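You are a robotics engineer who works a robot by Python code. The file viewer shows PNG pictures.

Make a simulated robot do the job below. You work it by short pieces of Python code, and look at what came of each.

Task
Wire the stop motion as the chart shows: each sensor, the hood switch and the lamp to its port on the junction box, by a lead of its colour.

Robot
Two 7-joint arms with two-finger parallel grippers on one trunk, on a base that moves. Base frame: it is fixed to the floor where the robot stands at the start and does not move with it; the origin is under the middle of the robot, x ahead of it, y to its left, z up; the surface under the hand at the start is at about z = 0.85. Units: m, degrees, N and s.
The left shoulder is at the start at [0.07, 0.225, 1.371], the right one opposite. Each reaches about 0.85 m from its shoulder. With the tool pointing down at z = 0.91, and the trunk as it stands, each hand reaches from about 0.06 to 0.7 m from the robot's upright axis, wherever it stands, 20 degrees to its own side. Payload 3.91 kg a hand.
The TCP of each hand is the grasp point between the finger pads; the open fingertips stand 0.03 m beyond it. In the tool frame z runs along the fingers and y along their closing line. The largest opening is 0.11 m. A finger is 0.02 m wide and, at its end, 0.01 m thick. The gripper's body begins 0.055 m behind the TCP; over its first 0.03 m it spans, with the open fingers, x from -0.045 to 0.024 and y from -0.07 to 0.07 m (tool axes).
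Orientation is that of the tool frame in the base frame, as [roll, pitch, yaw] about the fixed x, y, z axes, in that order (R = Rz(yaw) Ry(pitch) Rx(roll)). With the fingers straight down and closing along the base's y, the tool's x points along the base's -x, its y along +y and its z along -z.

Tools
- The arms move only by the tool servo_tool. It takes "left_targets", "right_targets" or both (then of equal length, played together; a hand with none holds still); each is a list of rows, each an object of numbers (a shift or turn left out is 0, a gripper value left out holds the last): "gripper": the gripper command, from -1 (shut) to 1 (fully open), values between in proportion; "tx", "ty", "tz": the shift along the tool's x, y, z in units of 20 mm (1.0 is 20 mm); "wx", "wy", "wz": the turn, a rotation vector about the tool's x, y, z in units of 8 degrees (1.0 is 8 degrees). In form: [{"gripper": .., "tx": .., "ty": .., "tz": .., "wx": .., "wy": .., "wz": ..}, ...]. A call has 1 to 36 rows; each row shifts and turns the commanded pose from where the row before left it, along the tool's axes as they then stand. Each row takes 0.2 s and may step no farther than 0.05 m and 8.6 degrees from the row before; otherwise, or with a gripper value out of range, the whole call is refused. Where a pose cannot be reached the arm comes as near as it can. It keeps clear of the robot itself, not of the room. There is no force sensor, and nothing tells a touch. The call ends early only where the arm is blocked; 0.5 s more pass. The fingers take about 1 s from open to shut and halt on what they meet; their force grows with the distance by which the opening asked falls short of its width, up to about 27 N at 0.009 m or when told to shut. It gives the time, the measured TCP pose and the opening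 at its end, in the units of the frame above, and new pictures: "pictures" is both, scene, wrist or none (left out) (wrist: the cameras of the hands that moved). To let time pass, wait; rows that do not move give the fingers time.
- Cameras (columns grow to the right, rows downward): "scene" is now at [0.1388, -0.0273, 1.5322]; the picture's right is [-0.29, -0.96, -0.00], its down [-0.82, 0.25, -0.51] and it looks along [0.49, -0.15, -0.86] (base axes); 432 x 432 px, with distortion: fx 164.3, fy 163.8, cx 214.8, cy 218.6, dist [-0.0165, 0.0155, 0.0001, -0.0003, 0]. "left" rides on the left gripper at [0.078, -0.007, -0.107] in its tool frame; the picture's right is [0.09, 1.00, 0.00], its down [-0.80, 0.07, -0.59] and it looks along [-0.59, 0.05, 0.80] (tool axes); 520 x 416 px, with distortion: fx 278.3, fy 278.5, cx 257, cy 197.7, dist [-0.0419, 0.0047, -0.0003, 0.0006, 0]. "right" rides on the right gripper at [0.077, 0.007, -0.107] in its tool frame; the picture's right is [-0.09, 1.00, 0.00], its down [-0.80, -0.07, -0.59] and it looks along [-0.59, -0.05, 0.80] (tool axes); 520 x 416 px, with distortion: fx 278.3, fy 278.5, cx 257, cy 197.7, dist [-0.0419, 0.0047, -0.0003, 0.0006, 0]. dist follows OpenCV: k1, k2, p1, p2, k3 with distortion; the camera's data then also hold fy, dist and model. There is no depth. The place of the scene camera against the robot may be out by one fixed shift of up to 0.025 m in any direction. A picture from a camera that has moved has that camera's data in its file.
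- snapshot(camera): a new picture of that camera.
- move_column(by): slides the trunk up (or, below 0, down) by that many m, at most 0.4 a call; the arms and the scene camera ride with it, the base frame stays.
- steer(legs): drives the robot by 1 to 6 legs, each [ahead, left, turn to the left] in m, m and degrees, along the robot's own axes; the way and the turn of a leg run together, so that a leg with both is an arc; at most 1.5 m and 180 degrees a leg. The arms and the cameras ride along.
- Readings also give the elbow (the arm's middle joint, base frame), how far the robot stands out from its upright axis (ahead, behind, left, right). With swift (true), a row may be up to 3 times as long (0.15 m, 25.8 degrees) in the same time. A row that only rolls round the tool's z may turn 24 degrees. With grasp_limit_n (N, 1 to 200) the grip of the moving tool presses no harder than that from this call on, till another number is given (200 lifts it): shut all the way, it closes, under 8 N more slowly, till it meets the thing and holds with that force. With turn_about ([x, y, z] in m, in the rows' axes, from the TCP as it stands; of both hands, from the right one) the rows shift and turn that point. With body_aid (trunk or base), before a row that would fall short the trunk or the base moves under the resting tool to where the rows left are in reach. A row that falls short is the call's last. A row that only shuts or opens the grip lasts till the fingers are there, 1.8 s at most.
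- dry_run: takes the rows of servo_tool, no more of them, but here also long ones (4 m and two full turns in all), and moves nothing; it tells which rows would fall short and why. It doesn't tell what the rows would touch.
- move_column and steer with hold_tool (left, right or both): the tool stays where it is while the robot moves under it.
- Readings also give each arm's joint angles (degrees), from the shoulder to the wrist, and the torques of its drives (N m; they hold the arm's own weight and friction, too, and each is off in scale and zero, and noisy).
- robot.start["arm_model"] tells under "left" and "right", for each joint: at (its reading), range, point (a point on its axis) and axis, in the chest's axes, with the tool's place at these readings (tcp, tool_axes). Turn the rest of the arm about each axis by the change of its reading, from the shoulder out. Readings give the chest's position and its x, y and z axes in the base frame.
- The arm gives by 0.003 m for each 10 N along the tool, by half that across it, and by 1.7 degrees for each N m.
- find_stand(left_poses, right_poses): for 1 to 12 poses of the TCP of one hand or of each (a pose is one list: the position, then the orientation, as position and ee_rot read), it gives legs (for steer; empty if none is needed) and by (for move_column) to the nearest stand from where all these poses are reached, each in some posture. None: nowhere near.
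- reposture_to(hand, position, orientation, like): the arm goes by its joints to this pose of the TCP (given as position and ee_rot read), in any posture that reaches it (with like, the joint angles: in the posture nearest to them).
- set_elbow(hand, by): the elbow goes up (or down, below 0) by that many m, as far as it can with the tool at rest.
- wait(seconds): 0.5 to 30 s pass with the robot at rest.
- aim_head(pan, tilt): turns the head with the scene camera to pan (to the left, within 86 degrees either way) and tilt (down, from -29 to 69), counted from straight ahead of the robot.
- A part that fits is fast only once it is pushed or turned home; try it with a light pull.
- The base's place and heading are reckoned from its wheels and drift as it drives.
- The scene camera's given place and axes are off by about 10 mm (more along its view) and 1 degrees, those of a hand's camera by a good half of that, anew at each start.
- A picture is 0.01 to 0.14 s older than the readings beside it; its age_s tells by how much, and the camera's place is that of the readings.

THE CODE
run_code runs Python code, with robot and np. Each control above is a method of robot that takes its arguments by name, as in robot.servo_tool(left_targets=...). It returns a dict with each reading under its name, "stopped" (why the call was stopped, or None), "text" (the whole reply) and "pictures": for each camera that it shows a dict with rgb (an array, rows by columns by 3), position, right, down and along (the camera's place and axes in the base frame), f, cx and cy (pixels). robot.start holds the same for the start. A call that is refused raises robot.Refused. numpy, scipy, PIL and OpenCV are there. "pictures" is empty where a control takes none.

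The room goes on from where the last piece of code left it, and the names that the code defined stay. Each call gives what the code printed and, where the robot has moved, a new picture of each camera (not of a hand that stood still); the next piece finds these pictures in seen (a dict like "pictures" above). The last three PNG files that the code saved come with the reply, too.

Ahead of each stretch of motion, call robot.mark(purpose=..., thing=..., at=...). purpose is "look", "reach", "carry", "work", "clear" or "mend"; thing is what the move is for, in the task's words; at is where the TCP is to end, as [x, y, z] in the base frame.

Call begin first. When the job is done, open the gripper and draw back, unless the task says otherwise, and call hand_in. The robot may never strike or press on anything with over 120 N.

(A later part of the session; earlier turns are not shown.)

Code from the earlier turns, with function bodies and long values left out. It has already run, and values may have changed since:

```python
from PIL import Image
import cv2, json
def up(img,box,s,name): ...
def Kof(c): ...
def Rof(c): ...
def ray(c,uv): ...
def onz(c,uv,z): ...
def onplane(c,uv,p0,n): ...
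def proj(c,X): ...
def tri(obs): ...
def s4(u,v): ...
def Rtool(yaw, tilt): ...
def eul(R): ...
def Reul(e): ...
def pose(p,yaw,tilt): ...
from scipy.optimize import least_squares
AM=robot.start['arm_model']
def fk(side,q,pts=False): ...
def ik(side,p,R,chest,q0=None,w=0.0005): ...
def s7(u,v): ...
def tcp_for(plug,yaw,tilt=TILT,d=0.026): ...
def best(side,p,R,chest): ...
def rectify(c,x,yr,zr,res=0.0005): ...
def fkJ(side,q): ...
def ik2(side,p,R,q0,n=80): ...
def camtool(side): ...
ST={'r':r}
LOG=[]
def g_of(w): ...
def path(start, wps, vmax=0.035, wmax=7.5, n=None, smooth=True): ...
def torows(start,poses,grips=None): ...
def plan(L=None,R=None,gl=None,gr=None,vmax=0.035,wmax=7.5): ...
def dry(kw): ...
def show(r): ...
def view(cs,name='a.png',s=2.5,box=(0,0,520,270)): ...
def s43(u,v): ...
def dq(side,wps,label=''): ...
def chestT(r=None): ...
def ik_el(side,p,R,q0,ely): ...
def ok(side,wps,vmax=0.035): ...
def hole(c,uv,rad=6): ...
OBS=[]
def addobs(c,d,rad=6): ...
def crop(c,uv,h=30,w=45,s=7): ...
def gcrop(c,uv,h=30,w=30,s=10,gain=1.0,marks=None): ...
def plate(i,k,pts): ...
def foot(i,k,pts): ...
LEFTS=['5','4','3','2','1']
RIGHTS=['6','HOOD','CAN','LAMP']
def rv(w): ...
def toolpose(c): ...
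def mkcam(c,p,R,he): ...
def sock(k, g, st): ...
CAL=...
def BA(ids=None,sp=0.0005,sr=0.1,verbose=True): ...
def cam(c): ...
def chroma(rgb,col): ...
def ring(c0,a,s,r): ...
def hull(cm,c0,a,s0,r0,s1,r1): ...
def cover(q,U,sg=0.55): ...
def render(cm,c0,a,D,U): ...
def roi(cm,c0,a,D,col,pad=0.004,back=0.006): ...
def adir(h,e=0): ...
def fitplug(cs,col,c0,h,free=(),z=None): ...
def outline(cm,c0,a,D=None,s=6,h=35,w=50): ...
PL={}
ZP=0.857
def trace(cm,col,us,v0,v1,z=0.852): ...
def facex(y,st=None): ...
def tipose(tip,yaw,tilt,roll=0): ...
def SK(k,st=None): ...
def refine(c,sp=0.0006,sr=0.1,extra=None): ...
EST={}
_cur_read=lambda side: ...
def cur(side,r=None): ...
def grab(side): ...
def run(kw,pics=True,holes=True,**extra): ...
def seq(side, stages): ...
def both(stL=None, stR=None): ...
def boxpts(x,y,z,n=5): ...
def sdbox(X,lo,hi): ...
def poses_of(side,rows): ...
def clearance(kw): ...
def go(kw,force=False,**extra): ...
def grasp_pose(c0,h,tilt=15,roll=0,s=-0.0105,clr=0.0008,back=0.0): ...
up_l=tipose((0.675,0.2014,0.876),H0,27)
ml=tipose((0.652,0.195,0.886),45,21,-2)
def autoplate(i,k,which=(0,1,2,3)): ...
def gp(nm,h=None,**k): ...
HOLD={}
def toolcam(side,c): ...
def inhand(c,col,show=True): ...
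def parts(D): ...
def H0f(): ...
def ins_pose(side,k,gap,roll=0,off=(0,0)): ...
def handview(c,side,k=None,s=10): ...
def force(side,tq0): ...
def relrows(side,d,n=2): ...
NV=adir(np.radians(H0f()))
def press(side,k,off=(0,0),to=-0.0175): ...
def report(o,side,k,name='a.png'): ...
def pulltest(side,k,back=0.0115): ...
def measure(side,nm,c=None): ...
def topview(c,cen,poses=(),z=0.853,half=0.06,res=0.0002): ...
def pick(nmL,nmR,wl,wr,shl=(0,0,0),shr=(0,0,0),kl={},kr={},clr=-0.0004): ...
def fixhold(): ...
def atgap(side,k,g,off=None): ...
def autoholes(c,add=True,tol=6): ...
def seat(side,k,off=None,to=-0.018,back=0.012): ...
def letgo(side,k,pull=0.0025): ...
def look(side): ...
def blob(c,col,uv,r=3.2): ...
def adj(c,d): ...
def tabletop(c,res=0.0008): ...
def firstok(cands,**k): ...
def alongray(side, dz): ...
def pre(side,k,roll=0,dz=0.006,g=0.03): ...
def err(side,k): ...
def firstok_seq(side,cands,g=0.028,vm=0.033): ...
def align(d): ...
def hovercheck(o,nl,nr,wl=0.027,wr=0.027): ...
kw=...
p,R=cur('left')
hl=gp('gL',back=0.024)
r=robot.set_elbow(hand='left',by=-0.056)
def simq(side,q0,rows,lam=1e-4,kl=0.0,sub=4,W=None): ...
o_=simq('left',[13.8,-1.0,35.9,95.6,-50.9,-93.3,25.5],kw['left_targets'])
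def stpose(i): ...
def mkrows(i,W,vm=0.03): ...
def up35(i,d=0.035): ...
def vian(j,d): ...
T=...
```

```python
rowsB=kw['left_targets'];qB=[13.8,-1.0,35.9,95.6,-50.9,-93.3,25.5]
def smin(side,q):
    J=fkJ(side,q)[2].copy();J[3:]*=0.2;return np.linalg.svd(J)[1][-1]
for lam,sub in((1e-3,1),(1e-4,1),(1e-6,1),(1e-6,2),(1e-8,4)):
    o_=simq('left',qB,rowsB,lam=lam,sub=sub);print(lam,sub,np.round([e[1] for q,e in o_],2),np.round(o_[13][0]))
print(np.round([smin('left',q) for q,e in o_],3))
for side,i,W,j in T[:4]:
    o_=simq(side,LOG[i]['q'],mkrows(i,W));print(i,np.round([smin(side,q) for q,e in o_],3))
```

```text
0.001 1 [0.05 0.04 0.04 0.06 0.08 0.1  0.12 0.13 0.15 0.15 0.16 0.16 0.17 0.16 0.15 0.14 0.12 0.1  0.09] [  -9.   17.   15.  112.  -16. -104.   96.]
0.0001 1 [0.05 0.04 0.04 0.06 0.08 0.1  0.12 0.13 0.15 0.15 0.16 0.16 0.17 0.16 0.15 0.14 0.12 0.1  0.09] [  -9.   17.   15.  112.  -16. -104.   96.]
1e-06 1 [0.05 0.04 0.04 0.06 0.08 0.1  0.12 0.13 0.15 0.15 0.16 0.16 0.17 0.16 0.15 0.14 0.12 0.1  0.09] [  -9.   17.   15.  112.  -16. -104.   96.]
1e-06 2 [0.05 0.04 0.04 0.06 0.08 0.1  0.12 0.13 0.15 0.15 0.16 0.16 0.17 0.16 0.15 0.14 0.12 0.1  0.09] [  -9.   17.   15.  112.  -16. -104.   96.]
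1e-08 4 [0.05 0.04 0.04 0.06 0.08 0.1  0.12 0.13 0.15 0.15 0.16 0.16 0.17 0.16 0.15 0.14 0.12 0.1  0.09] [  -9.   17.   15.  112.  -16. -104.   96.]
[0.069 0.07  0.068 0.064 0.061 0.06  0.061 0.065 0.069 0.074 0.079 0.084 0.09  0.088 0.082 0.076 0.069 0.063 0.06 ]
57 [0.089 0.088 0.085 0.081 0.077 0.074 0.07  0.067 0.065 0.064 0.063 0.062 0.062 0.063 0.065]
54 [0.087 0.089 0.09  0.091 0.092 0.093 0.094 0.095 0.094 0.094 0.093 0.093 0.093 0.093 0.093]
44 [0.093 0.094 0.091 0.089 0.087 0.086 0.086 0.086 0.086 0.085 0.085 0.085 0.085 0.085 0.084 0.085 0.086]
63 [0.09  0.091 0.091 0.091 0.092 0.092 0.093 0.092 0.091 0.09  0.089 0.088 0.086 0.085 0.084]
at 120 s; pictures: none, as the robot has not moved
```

```python
def elb(side,rows,q0=None,label=''):
    o_=simq(side,q0 if q0 is not None else ST['r'][side+'_joint angles'],rows,sub=1); cp,cR=chestT()
    E=np.array([e for q,e in o_]); C=(E-cp)@cR
    print('  ',label,side,'elbow world y',np.round(E[:,1],2),'\n      chest x',np.round(C[:,0],2),'\n      chest y',np.round(np.abs(C[:,1]),2),'end q',np.round(o_[-1][0])); return o_
qn=np.array(ST['r']['left_joint angles']);cp,cR=chestT()
hl=gp('gL',back=0.03)
q,e,el,ew=ik_el('left',hl[0],hl[1],[-30,13,16,123,40,-97,50],0.305);print(np.round(q),ew)
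print(np.array([np.r_[cR@fkJ('left',qn+(q-qn)*t)[0]+cp,(cR@fkJ('left',qn+(q-qn)*t)[3][3]+cp)[1]] for t in np.linspace(0,1,7)]).T)
g_=gp('gL')
W=[g_,tipose((0.46,0.23,0.895),85,15),tipose((0.56,0.0,0.965),40,15),tipose((0.63,-0.25,0.95),10,15),ins_pose('left','G',0.026),ins_pose('left','G',-0.018)]
o_=elb('left',torows(hl,path(hl,W,0.03)),q,'carry')
o_=elb('left',torows(cur('left'),path(cur('left'),[hl],0.03)),None,'direct')
```

```text
[-33.  14.  16. 124.  41. -98.  54.] [0.1107 0.1728 1.071 ]
[[0.583  0.5643 0.5447 0.5242 0.5027 0.48   0.4561]
 [0.1938 0.1975 0.2024 0.2083 0.2152 0.2228 0.2308]
 [0.9412 0.9326 0.9255 0.9198 0.9156 0.9129 0.9116]
 [0.1645 0.1661 0.1675 0.169  0.1703 0.1716 0.1728]]
   carry left elbow world y [ 0.16  0.16  0.18  0.19  0.21  0.22  0.22  0.22  0.21  0.2   0.19  0.17  0.16  0.14  0.12  0.1   0.08  0.06  0.04  0.02  0.   -0.01 -0.02 -0.02] 
      chest x [-0.07 -0.07 -0.07 -0.07 -0.06 -0.04 -0.02 -0.    0.02  0.04  0.06  0.09  0.1   0.12  0.14  0.15  0.17  0.18  0.2   0.21  0.21  0.21  0.23  0.24] 
      chest y [0.29 0.29 0.31 0.33 0.34 0.35 0.36 0.37 0.36 0.36 0.35 0.34 0.33 0.31 0.3  0.28 0.26 0.24 0.22 0.21 0.19 0.18 0.17 0.17] end q [ 32.  -9. -33.  66.   1. -87.  43.]
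   direct left elbow world y [0.16 0.15 0.14 0.12 0.1  0.09] 
      chest x [ 0.03  0.   -0.02 -0.04 -0.05 -0.06] 
      chest y [0.31 0.3  0.28 0.26 0.24 0.22] end q [-28.  -3.  33. 126. -11. -96.  82.]
at 120 s; pictures: none, as the robot has not moved
```

```python
q,e,el,ew=ik_el('left',hl[0],hl[1],[-30,13,16,123,40,-97,50],0.28);print(np.round(q),ew)
W=[g_,tipose((0.458,0.23,0.895),85,15),tipose((0.54,0.0,0.965),40,15),tipose((0.63,-0.25,0.95),10,15),ins_pose('left','G',0.026),ins_pose('left','G',-0.018)]
o_=elb('left',torows(hl,path(hl,W,0.03)),q,'carry')
robot.mark(purpose="reach",thing="plugs of the green lead",at=list(map(float,g_[0])))
try:
    r=robot.reposture_to(hand='left',position=list(map(float,hl[0])),orientation=list(map(float,eul(hl[1]))),like=list(map(float,q)));ST['r']=r;show(r);print(r['stands out']);EST.pop('left',None)
    hovercheck({},'gL','gR')
except robot.Refused as e: print(e)
```

```text
[-32.   9.  21. 125.  27. -97.  62.] [0.1039 0.1489 1.0655]
   carry left elbow world y [ 0.14  0.14  0.15  0.17  0.18  0.19  0.2   0.2   0.19  0.19  0.17  0.16  0.15  0.13  0.11  0.09  0.07  0.05  0.03  0.01  0.   -0.01 -0.02 -0.02] 
      chest x [-0.07 -0.07 -0.08 -0.08 -0.07 -0.06 -0.04 -0.02 -0.    0.02  0.04  0.06  0.08  0.1   0.12  0.14  0.16  0.17  0.19  0.2   0.21  0.22  0.23  0.24] 
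      chest y [0.27 0.27 0.28 0.3  0.31 0.33 0.33 0.34 0.34 0.34 0.33 0.32 0.31 0.3  0.28 0.27 0.25 0.24 0.22 0.2  0.19 0.18 0.18 0.17] end q [ 33.  -8. -32.  66.  -8. -87.  51.]
t 121.1 stopped None
  left [0.4569, 0.2302, 0.9117] [-179.7, 14.8, -91.0] w 0.0272 q [-32.3, 8.5, 20.9, 125.3, 28.0, -96.5, 59.8] el [0.1016, 0.1447, 1.0634]
  right [0.4405, -0.4007, 0.9072] [-179.4, 15.4, 89.0] w 0.0271 q [-8.6, 13.6, -18.2, 116.0, -17.2, -107.1, 115.6] el [0.0984, -0.4345, 1.0339]
[0.43, 0.265, 0.466, 0.354]
gL [0.4566 0.2561 0.857 ] 88.7 rms 0.077 moved [ 0.   0.1 -0. ] -0.4
gR [ 0.4424 -0.4219  0.857 ] -91.6 rms 0.107 moved [ 1.2 -0.8  0. ] 0.1
at 121 s; pictures: scene, left, b.png
```

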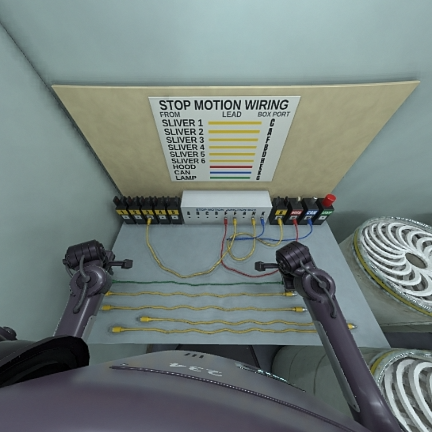

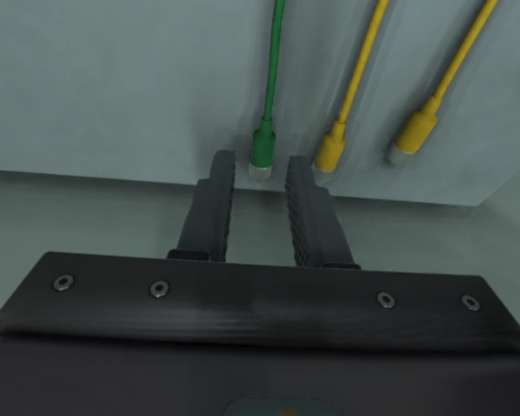

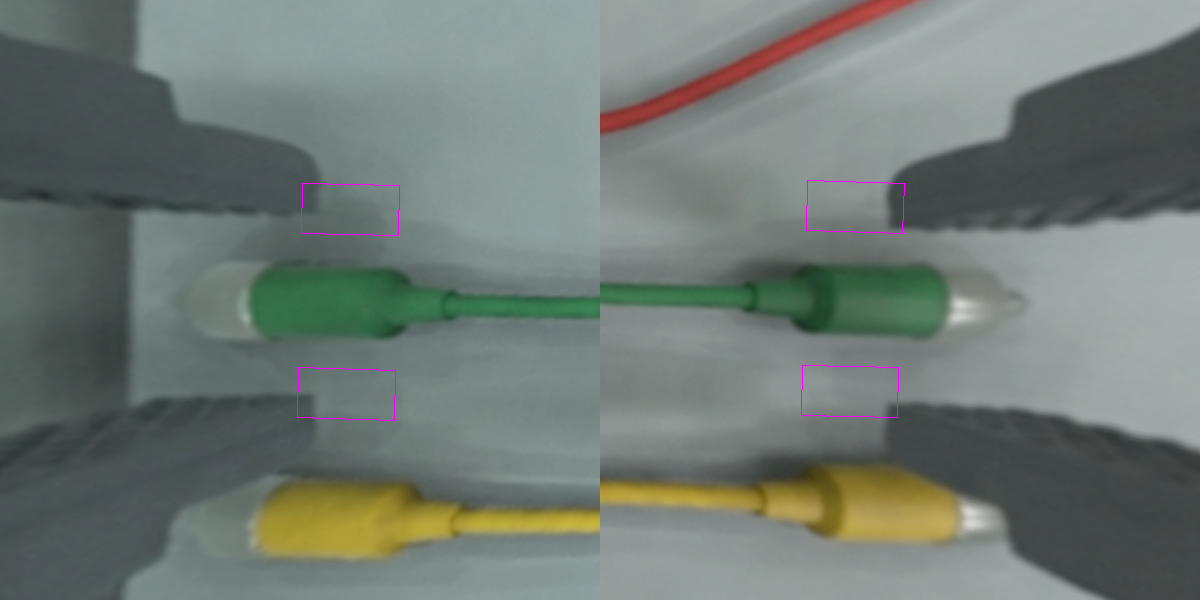

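```python
for nm in('y3L','y4L'):
    c0,hh,dd,e=fitplug([cam([c for c in LOG if c['side']=='left'][-1])],'y',PL[nm][0],PL[nm][1],z=ZP);print(nm,c0,hh,e,c0-PL[nm][0]);PL[nm]=(c0,hh)
_go=go
def go(kw,**k):
    if 'left_targets' in kw:
        o_=simq('left',ST['r']['left_joint angles'],kw['left_targets'],sub=1);E=np.array([e for q,e in o_]);print('  left elbow y: max %.3f end %.3f'%(E[:,1].max(),E[-1,1]))
        if E[:,1].max()>0.215: print('  too near the wall; not run'); return
    return _go(kw,**k)
o=pick('gL','gR',None,None,clr=0.0)
```

```text
y3L [0.4144 0.2546 0.857 ] 89.28586204837457 0.05872502115104677 [ 0.0008 -0.0006 -0.    ]
y4L [0.3689 0.2349 0.857 ] 88.75451300786084 0.06118634307613531 [ 0.0014 -0.0006  0.    ]
  left elbow y: max 0.145 end 0.131
  clear left {}
  clear right {}
  hands 0.357
DRY every row is in reach
t 123.0 stopped None
  left [0.4562, 0.2395, 0.8817] [179.5, 15.3, -91.0] w 0.0133 q [-31.1, 6.4, 21.3, 120.1, 27.7, -91.7, 58.1] el [0.1008, 0.1338, 1.0614]
  right [0.4411, -0.4036, 0.882] [179.9, 14.9, 88.2] w 0.013 q [-9.0, 15.3, -18.9, 112.7, -16.6, -102.0, 117.1] el [0.0939, -0.4405, 1.0341]
  pic left 71
  est left [0.4555 0.2391 0.8815] tip [0.4553 0.247  0.8526]
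  pic right 72
  est right [ 0.4421 -0.4043  0.8815] tip [ 0.442  -0.412   0.8525]
aim [0.4562 0.2389 0.8818] [ 0.4428 -0.4047  0.8818]
left boundary in tool [-0.0106  0.0001  0.0283] axis [-0.9644  0.0039  0.2642] dh 0.35 rms 0.129 free z 0.8564089866654712
right boundary in tool [-0.0089  0.0005  0.0277] axis [-0.966   0.0234  0.2576] dh 1.37 rms 0.178 free z 0.8566327772706127
at 123 s; pictures: scene, right, left, a.png, b.png
```

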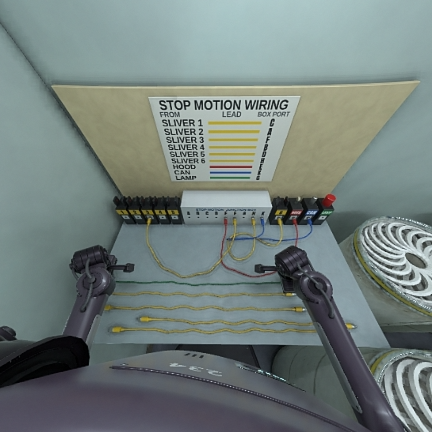

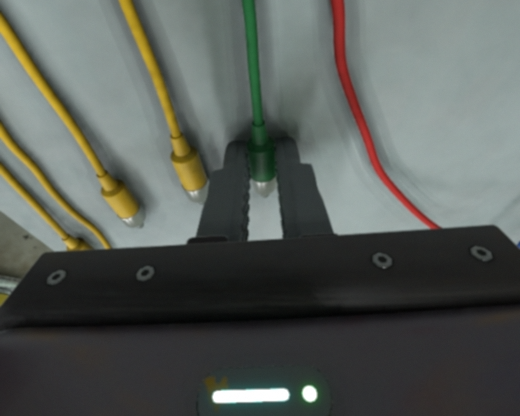

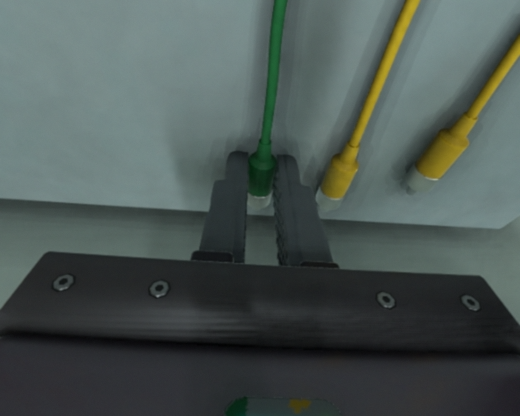

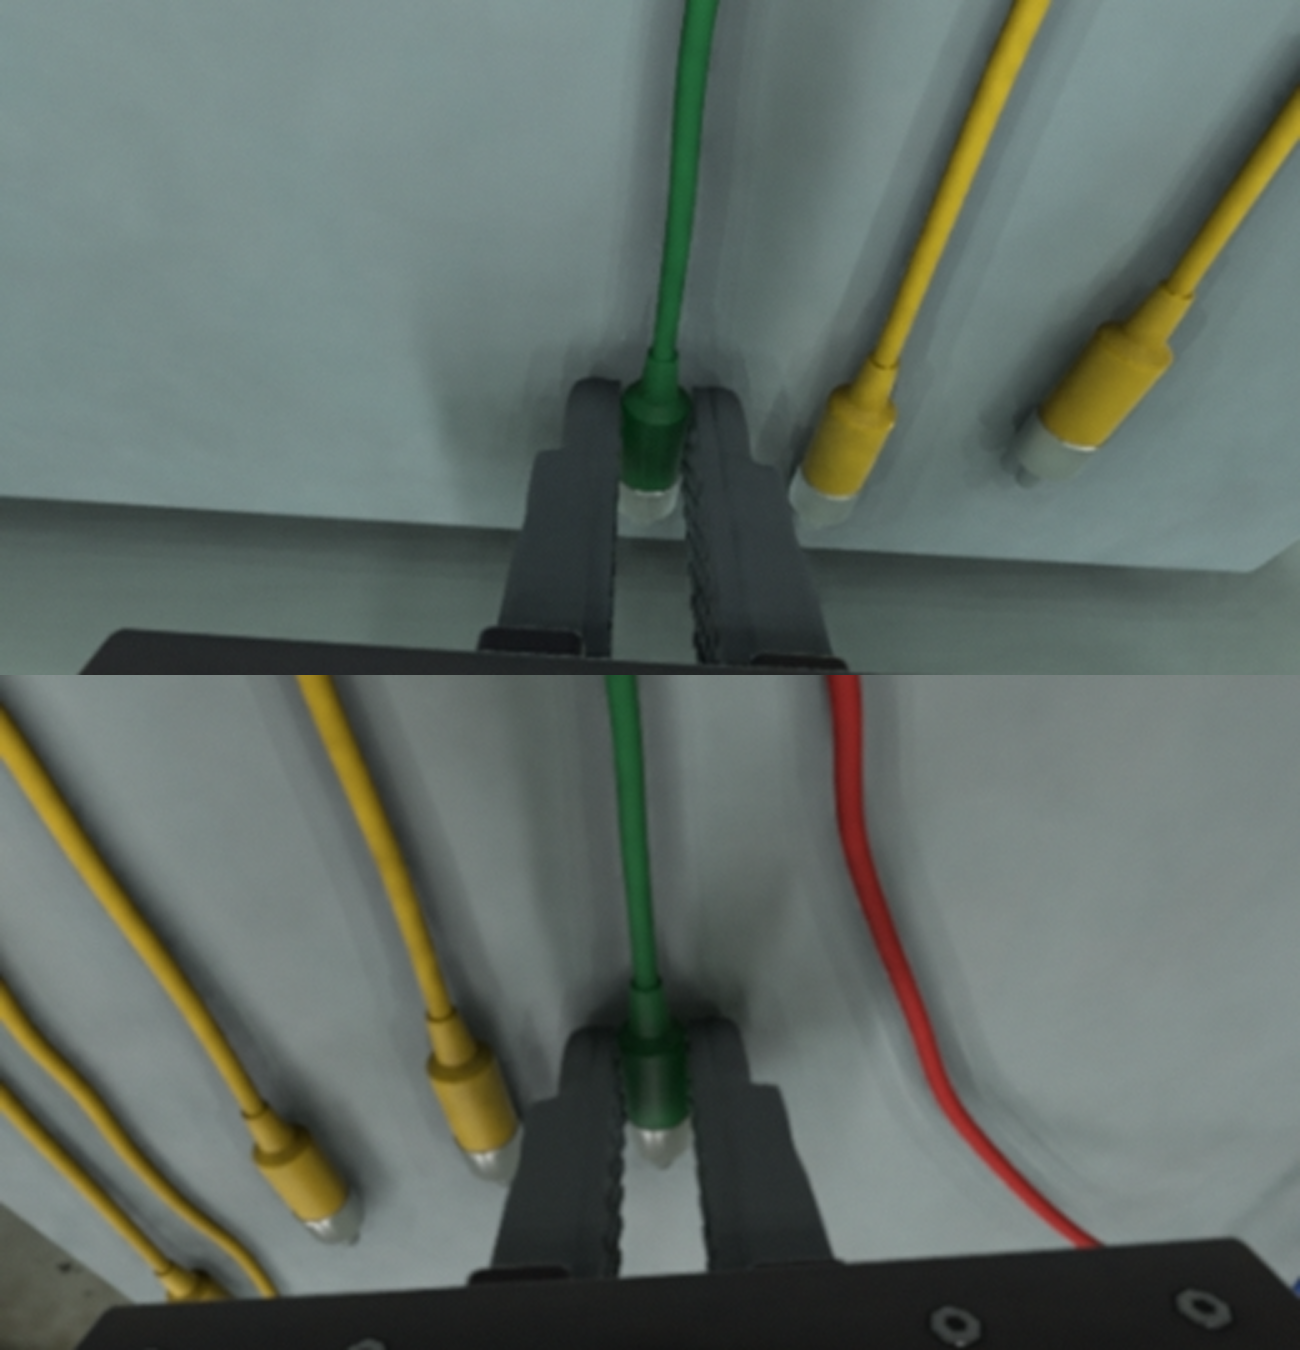

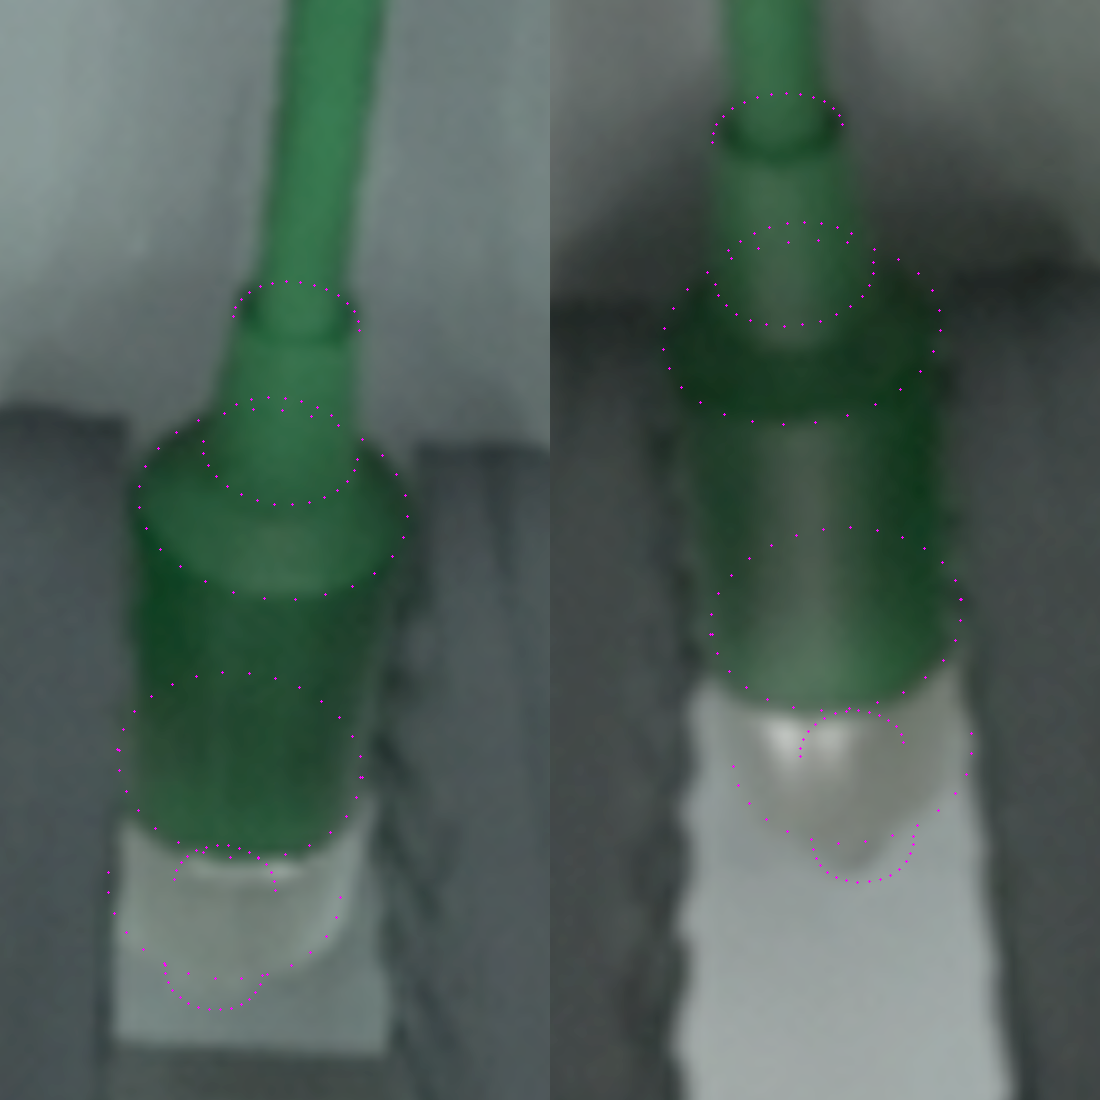

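```python
fixhold()
def tails(kw):
    d=[]
    for a,b in zip(poses_of('left',kw['left_targets']),poses_of('right',kw['right_targets'])):
        t=[p+R@(HOLD[s][0]-0.033*HOLD[s][1]) for s,(p,R) in(('left',a),('right',b))]; d.append(np.linalg.norm(t[0]-t[1]))
    t=[cur(s)[0]+cur(s)[1]@(HOLD[s][0]-0.033*HOLD[s][1]) for s in('left','right')]
    print('  tails',round(np.linalg.norm(t[0]-t[1]),3),np.round(d,3))
WL=[tipose((0.458,0.228,0.895),85,15),tipose((0.54,0.0,0.965),42,15),tipose((0.635,-0.255,0.955),12,15)]+pre('left','G',dz=0.014,g=0.025)
WR=[tipose((0.443,-0.408,0.895),-88,15),tipose((0.52,-0.50,0.945),-55,15),tipose((0.61,-0.615,0.925),-12,15)]+pre('right','LAMP',dz=0.003)
kw=plan(L=WL,R=WR,vmax=0.03);tails(kw);o_=elb('left',kw['left_targets']);clearance(kw);dry(kw)
```

```text
tails 0.611 [0.604 0.591 0.564 0.55  0.539 0.527 0.515 0.504 0.493 0.483 0.472 0.46  0.448 0.437 0.425 0.414 0.402 0.391 0.379 0.362 0.359 0.35  0.35 ]
    left elbow world y [ 0.14  0.15  0.17  0.18  0.19  0.2   0.2   0.2   0.19  0.18  0.17  0.16  0.14  0.12  0.1   0.09  0.07  0.05  0.03  0.01  0.   -0.01 -0.01] 
      chest x [-0.07 -0.08 -0.08 -0.07 -0.06 -0.05 -0.03 -0.01  0.01  0.03  0.06  0.08  0.1   0.12  0.14  0.15  0.17  0.18  0.2   0.21  0.21  0.22  0.22] 
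      chest y [0.27 0.28 0.3  0.31 0.33 0.34 0.34 0.35 0.34 0.34 0.33 0.32 0.31 0.29 0.28 0.26 0.25 0.23 0.21 0.2  0.19 0.18 0.18] end q [ 28.  -6. -34.  75.  -7. -90.  53.]
  clear left {}
  clear right {}
  hands 0.234
DRY every row is in reach
at 123 s; pictures: scene
```

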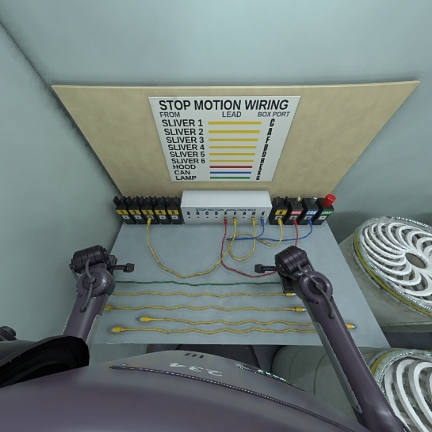

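```python
robot.mark(purpose="carry",thing="green lead to the lamp and port G",at=list(map(float,WL[-1][0])))
o=go(kw)
if o: Image.fromarray(np.hstack([handview(o['left'],'left','G'),handview(o['right'],'right','LAMP')])).save('b.png')
```

```text
left elbow y: max 0.201 end -0.008
  clear left {}
  clear right {}
  hands 0.234
DRY every row is in reach
t 128.8 stopped None
  left [0.6609, -0.2797, 0.9366] [-179.9, 15.4, 178.8] w 0.0133 q [27.3, -5.7, -34.6, 76.2, -6.3, -90.8, 51.8] el [0.3732, -0.005, 1.0684]
  right [0.6575, -0.6268, 0.9344] [-179.9, 14.9, 178.8] w 0.0129 q [33.8, 10.4, 20.6, 62.6, -45.9, -82.9, 12.1] el [0.2984, -0.4754, 1.093]
  pic left 73
    73 C [484.52 229.89] d [ 1.08 -0.37]
    73 D [431.   226.55] d [ 0.78 -0.41]
    73 G [256.12 215.52] d [ 0.28 -0.19]
   refine 73 [ 0.5  -0.12 -0.15] [ 0.01 -0.   -0.07] res 0.08
  est left [ 0.6613 -0.2796  0.9359] tip [ 0.6692 -0.2798  0.907 ]
  pic right 74
  est right [ 0.6576 -0.627   0.9345] tip [ 0.6653 -0.6272  0.9055]
   left G gap 11.8 mm lateral -0.80 vertical 1.86 axis [-0.06 -0.  ]
   right LAMP gap 9.9 mm lateral 1.37 vertical 0.47 axis [-0.   -0.01]
at 129 s; pictures: scene, right, left, a.png, b.png
```

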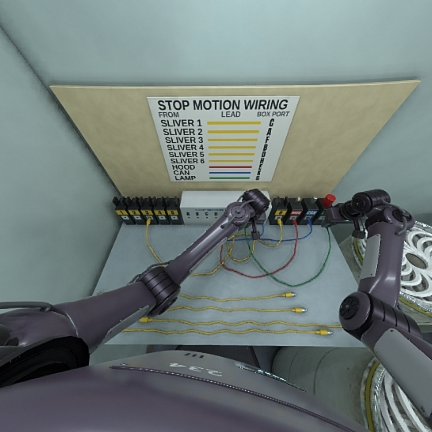

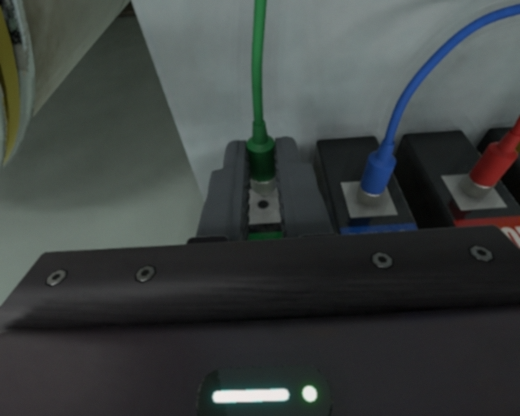

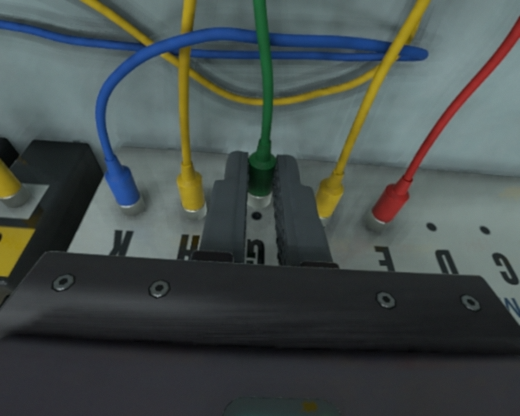

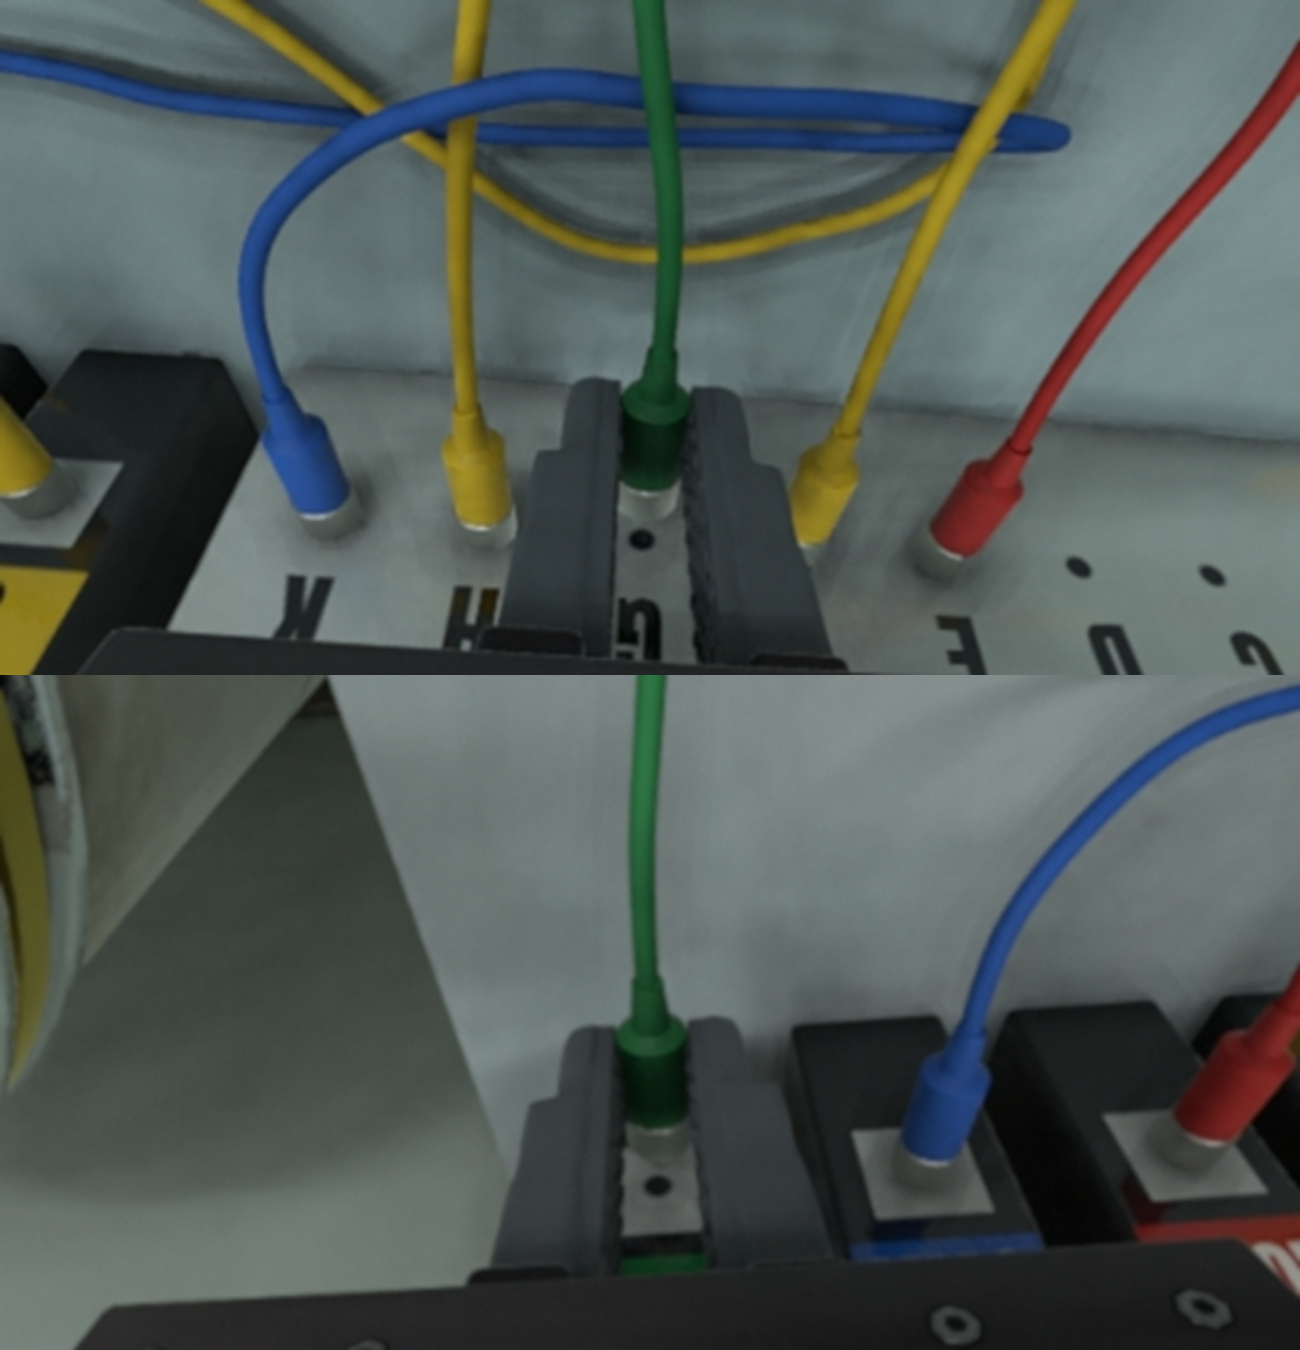

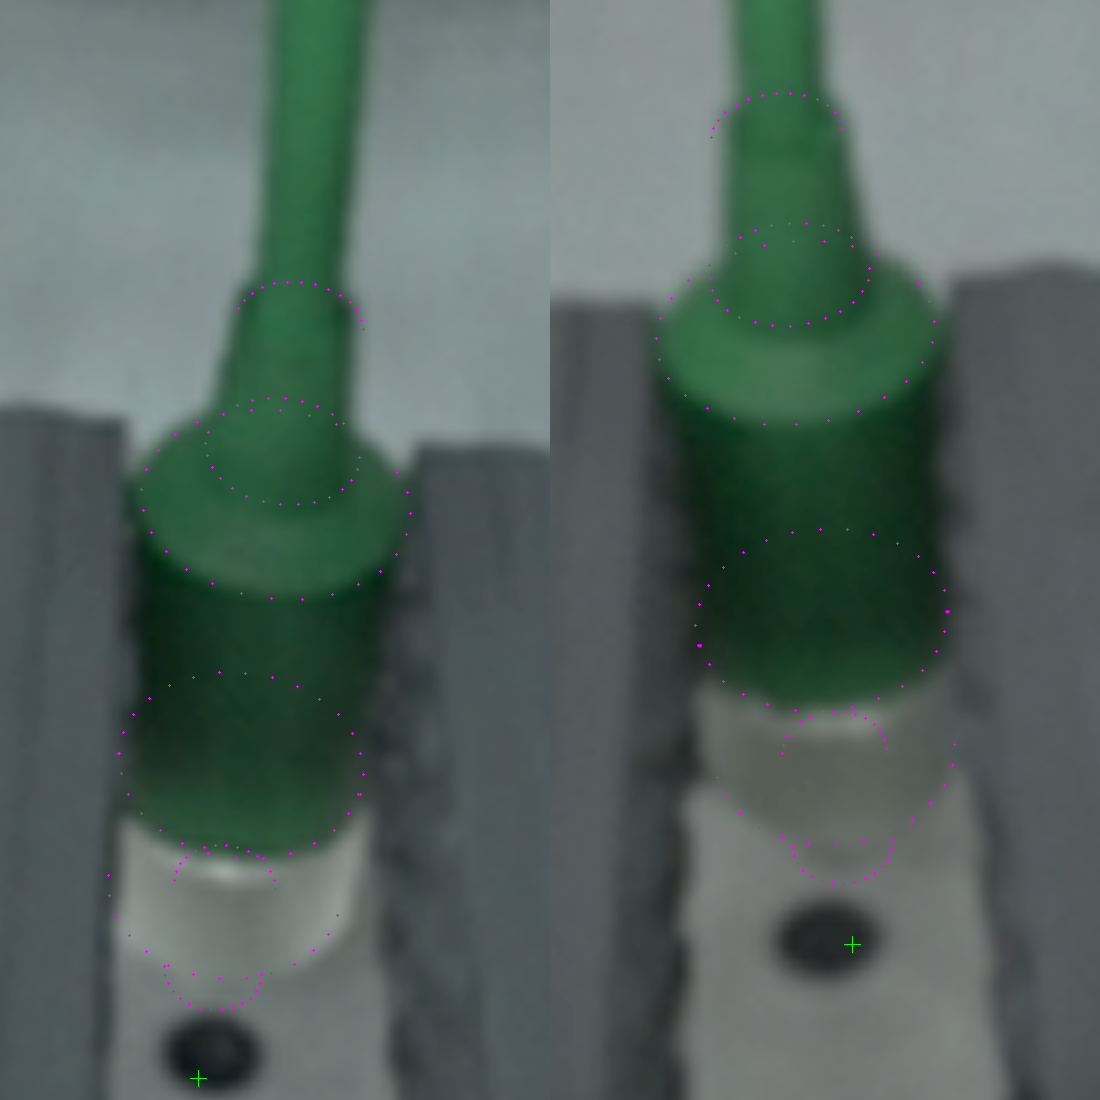

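```python
from scipy.ndimage import map_coordinates
def edgeobs(c,cm):
    g=c['rgb'].astype(float); gr=g.mean(2); sat=g.max(2)-g.min(2); h=0.014; out=[]
    for k in LEFTS+RIGHTS:
        s,ey=sock(k,CAL['g'],CAL['st'][c['stand']]); ez=np.array([0,0,1.])
        if (s-cm['position'])@cm['along']<0.08: continue
        for nrm,tan in((ey,ez),(-ey,ez),(ez,ey),(-ez,ey)):
            for t in np.linspace(-0.8,0.8,7):
                X=s+nrm*h+tan*h*t; u,u2,u3=proj(cm,[X,X+tan*0.001,X+nrm*0.001]); 
                if not(8<u[0]<511 and 8<u[1]<(240+0.05*(u[0]-260) if c['side']=='left' else 232-0.06*(u[0]-260))+(15 if c['side']=='left' else 0)): continue
                d=(u2-u)/np.linalg.norm(u2-u); n=np.array([d[1],-d[0]]); n*=np.sign(n@(u3-u))
                tt=np.arange(-4,4.01,0.25); co=[u[1]+n[1]*tt,u[0]+n[0]*tt]; pr=map_coordinates(gr,co,order=1); sa=map_coordinates(sat,co,order=1)
                a,b=pr[:4].mean(),pr[-4:].mean()
                if not(a>65 and b<0.45*a and b<50 and sa[:4].mean()<22 and pr[:6].std()<0.06*a): continue
                gd=np.clip(-np.gradient(pr),0,None); w=np.clip(gd-0.4*gd.max(),0,None); out.append((X,u+n*(w*tt).sum()/w.sum(),n))
    return out
def refine(c,sp=0.0006,sr=0.1,extra=None):
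    obs=[(k,h) for i,k,h in OBS if i==c['id']]+(extra or [])
    p,R=toolpose(c); X=np.array([SK(k,c['stand']) for k,h in obs]);U=np.array([h for k,h in obs]); x=np.zeros(6); he=CAL['he'][c['side']]
    for it in range(2):
        eo=edgeobs(c,mkcam(c,p+x[:3],rv(x[3:])@R,he))
        if not obs and len(eo)<4: return cam(c)
        def f(d):
            cm=mkcam(c,p+d[:3],rv(d[3:])@R,he); o=[d[:3]/sp,d[3:]/np.radians(sr)]
            if obs: o.append(((proj(cm,X)-U)/0.2).ravel())
            if eo: o.append(((proj(cm,[e[0] for e in eo])-np.array([e[1] for e in eo]))*np.array([e[2] for e in eo])).sum(1)/0.5)
            return np.concatenate(o)
        s=least_squares(f,x,x_scale=0.001,loss='soft_l1',f_scale=2.0); x=s.x
    CAL['dp'][c['id']]=x
    print('   refine',c['id'],np.round(x[:3]*1000,2),np.round(np.degrees(x[3:]),2),'holes',len(obs),'edges',len(eo),'rms',np.round(np.sqrt((s.fun[6:]**2).mean()),2)); return cam(c)
refine(LOG[74]);handview(LOG[74],'right','LAMP')
addobs(LOG[74],{'LAMP':(262.8,204)},7);cm=refine(LOG[74]);EST['right']=(cm['p'],cm['R']);handview(LOG[74],'right','LAMP')
for i,k in((51,'HOOD'),(36,'CAN'),(21,'6')): refine(LOG[i])
```

```text
refine 74 [ 0.09  0.1  -0.37] [-0.02  0.   -0.01] holes 0 edges 49 rms 0.18
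   right LAMP gap 9.9 mm lateral 1.45 vertical 0.09 axis [-0.01 -0.01]
LAMP [262.65 203.93]; 
   refine 74 [ 0.26  0.15 -0.38] [-0.05 -0.01  0.02] holes 1 edges 49 rms 0.3
   right LAMP gap 9.7 mm lateral 1.52 vertical 0.09 axis [ 0.02 -0.  ]
   refine 51 [ 0.47 -0.22  0.47] [-0.03 -0.03  0.02] holes 1 edges 72 rms 0.28
   refine 36 [-0.22 -0.52 -0.36] [ 0.02 -0.01  0.06] holes 2 edges 71 rms 0.34
   refine 21 [-0.19  0.22 -0.66] [-0.02 -0.01  0.05] holes 4 edges 53 rms 0.39
at 129 s; pictures: none, as the robot has not moved
```

```python
robot.mark(purpose="work",thing="green plug into the lamp",at=list(map(float,atgap('right','LAMP',-0.0085)[0])))
o=align({'left':'G','right':'LAMP'})
e=err('right','LAMP')
if np.hypot(e[1],e[2])<0.0013: o=seat('right','LAMP',back=0.0128)
```

```text
t 129.7 stopped None
  left [0.6689, -0.2791, 0.9338] [-179.9, 15.3, 178.8] w 0.0133 q [28.5, -6.2, -33.9, 74.1, -6.4, -89.9, 51.2] el [0.3727, -0.011, 1.0732]
  right [0.6645, -0.6288, 0.9342] [-179.9, 14.9, 178.8] w 0.0129 q [35.2, 11.2, 19.4, 60.4, -44.8, -81.8, 11.7] el [0.3037, -0.4788, 1.098]
  pic left 75
    75 C [495.53 225.12] d [ 1.87 -0.42]
    75 D [440.03 221.59] d [ 1.6  -0.44]
   refine 75 [ 0.43 -0.62 -0.11] [ 0.01  0.   -0.11] holes 2 edges 11 rms 0.23
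  est left [ 0.6698 -0.2801  0.9342] tip [ 0.6777 -0.2804  0.9053]
  pic right 76
   refine 76 [ 0.13 -0.81  0.02] [ 0.01  0.01 -0.05] holes 0 edges 46 rms 0.37
  est right [ 0.6648 -0.6296  0.9342] tip [ 0.6725 -0.6298  0.9052]
   left G gap 3.3 mm lateral -1.19 vertical 0.19 axis [-0.19  0.04]
   right LAMP gap 2.8 mm lateral -1.12 vertical 0.09 axis [-0.04 -0.04]
DRY every row is in reach
t 131.9 stopped None
  left [0.669, -0.2803, 0.9342] [180.0, 15.3, 178.7] w 0.0133 q [28.6, -6.2, -33.8, 73.8, -6.4, -89.8, 51.1] el [0.3754, -0.0138, 1.0723]
  right [0.6745, -0.6276, 0.9348] [-179.9, 14.8, 178.8] w 0.0129 q [36.9, 11.8, 17.5, 57.7, -43.1, -80.8, 11.4] el [0.3089, -0.4804, 1.1047]
  pic right 77
   refine 77 [ 0.39 -0.49 -0.1 ] [-0.02 -0.01 -0.  ] holes 0 edges 36 rms 0.2
  est right [ 0.675  -0.629   0.9345] tip [ 0.6827 -0.6292  0.9055]
   right LAMP gap -7.5 mm lateral -0.28 vertical 0.35 axis [-0.01 -0.14]
   force [ 3.3  0.4 -3. ]
at 132 s; pictures: scene, right, left, b.png, a.png
```

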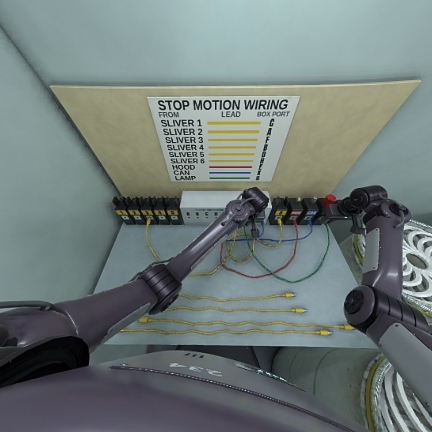

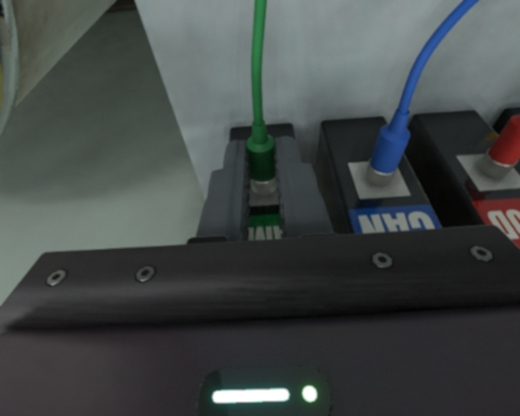

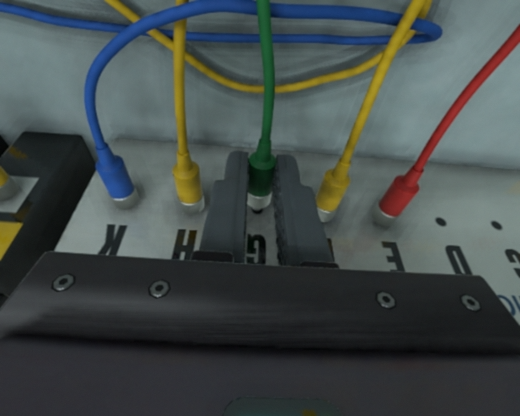

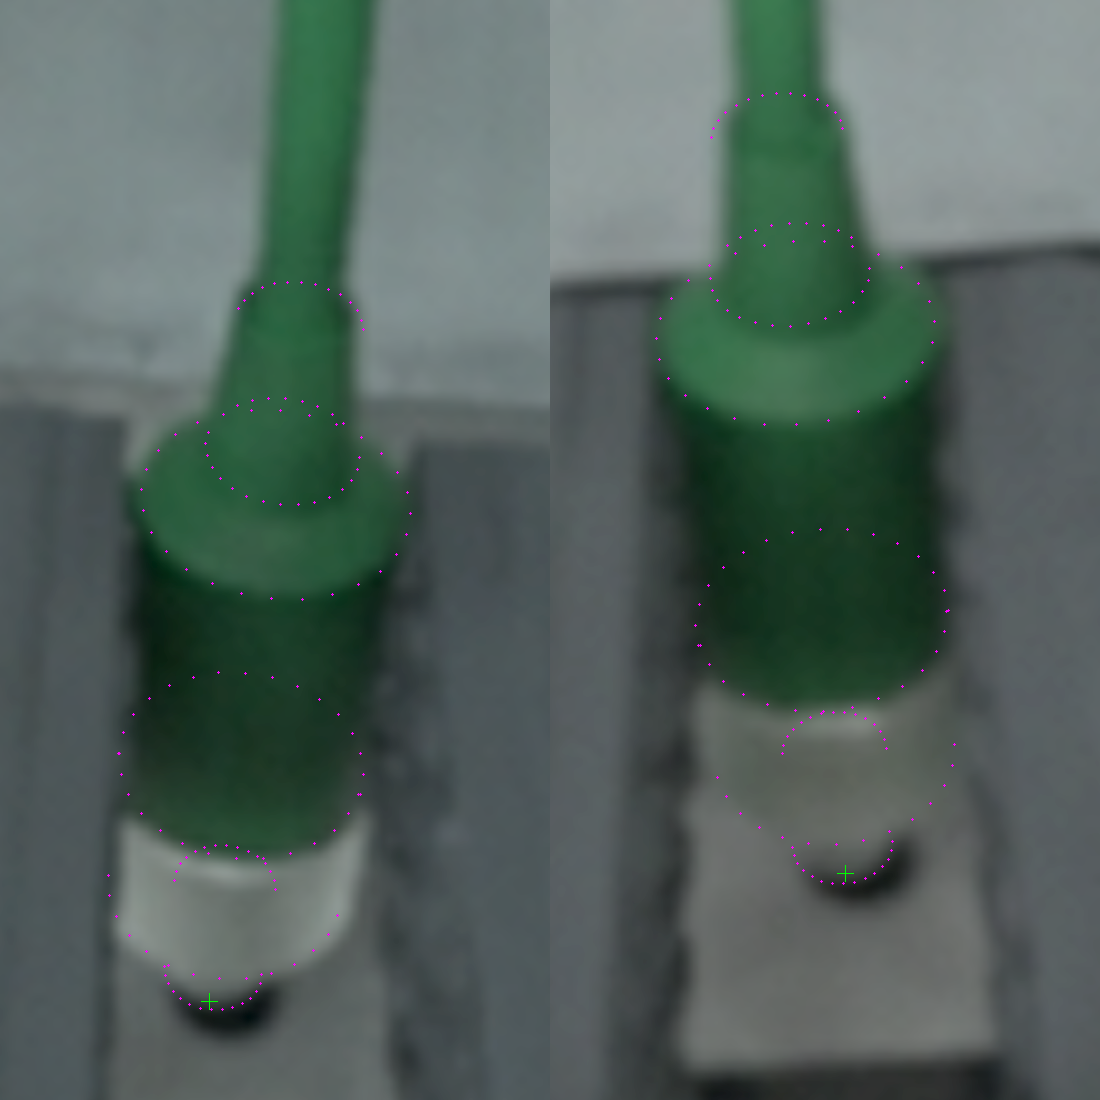

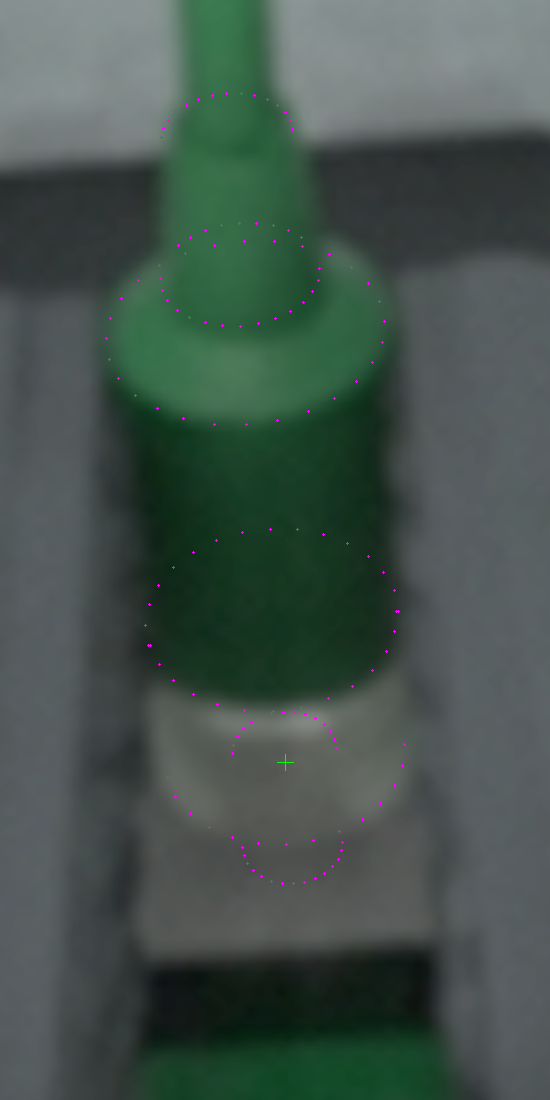

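```python
o=run({'right_targets':relrows('right',-NV*0.0022,1)});Image.fromarray(report(o,'right','LAMP')).save('a.png')
```

```text
t 132.3 stopped None
  left [0.669, -0.2806, 0.9341] [180.0, 15.3, 178.7] w 0.0133 q [28.4, -6.1, -33.9, 74.1, -6.4, -89.9, 51.2] el [0.3754, -0.0138, 1.0723]
  right [0.6742, -0.6275, 0.9346] [-179.9, 15.2, 178.9] w 0.0129 q [36.3, 11.6, 17.9, 58.7, -43.4, -80.6, 11.5] el [0.3087, -0.4813, 1.1012]
  pic right 78
   refine 78 [ 0.32 -0.8  -0.4 ] [-0.01 -0.   -0.03] holes 0 edges 36 rms 0.21
  est right [ 0.675  -0.6289  0.9342] tip [ 0.6829 -0.6292  0.9052]
   right LAMP gap -7.6 mm lateral -0.21 vertical 0.29 axis [0.02 0.29]
   force [-5.9  1.7  1.5]
at 132 s; pictures: scene, a.png
```

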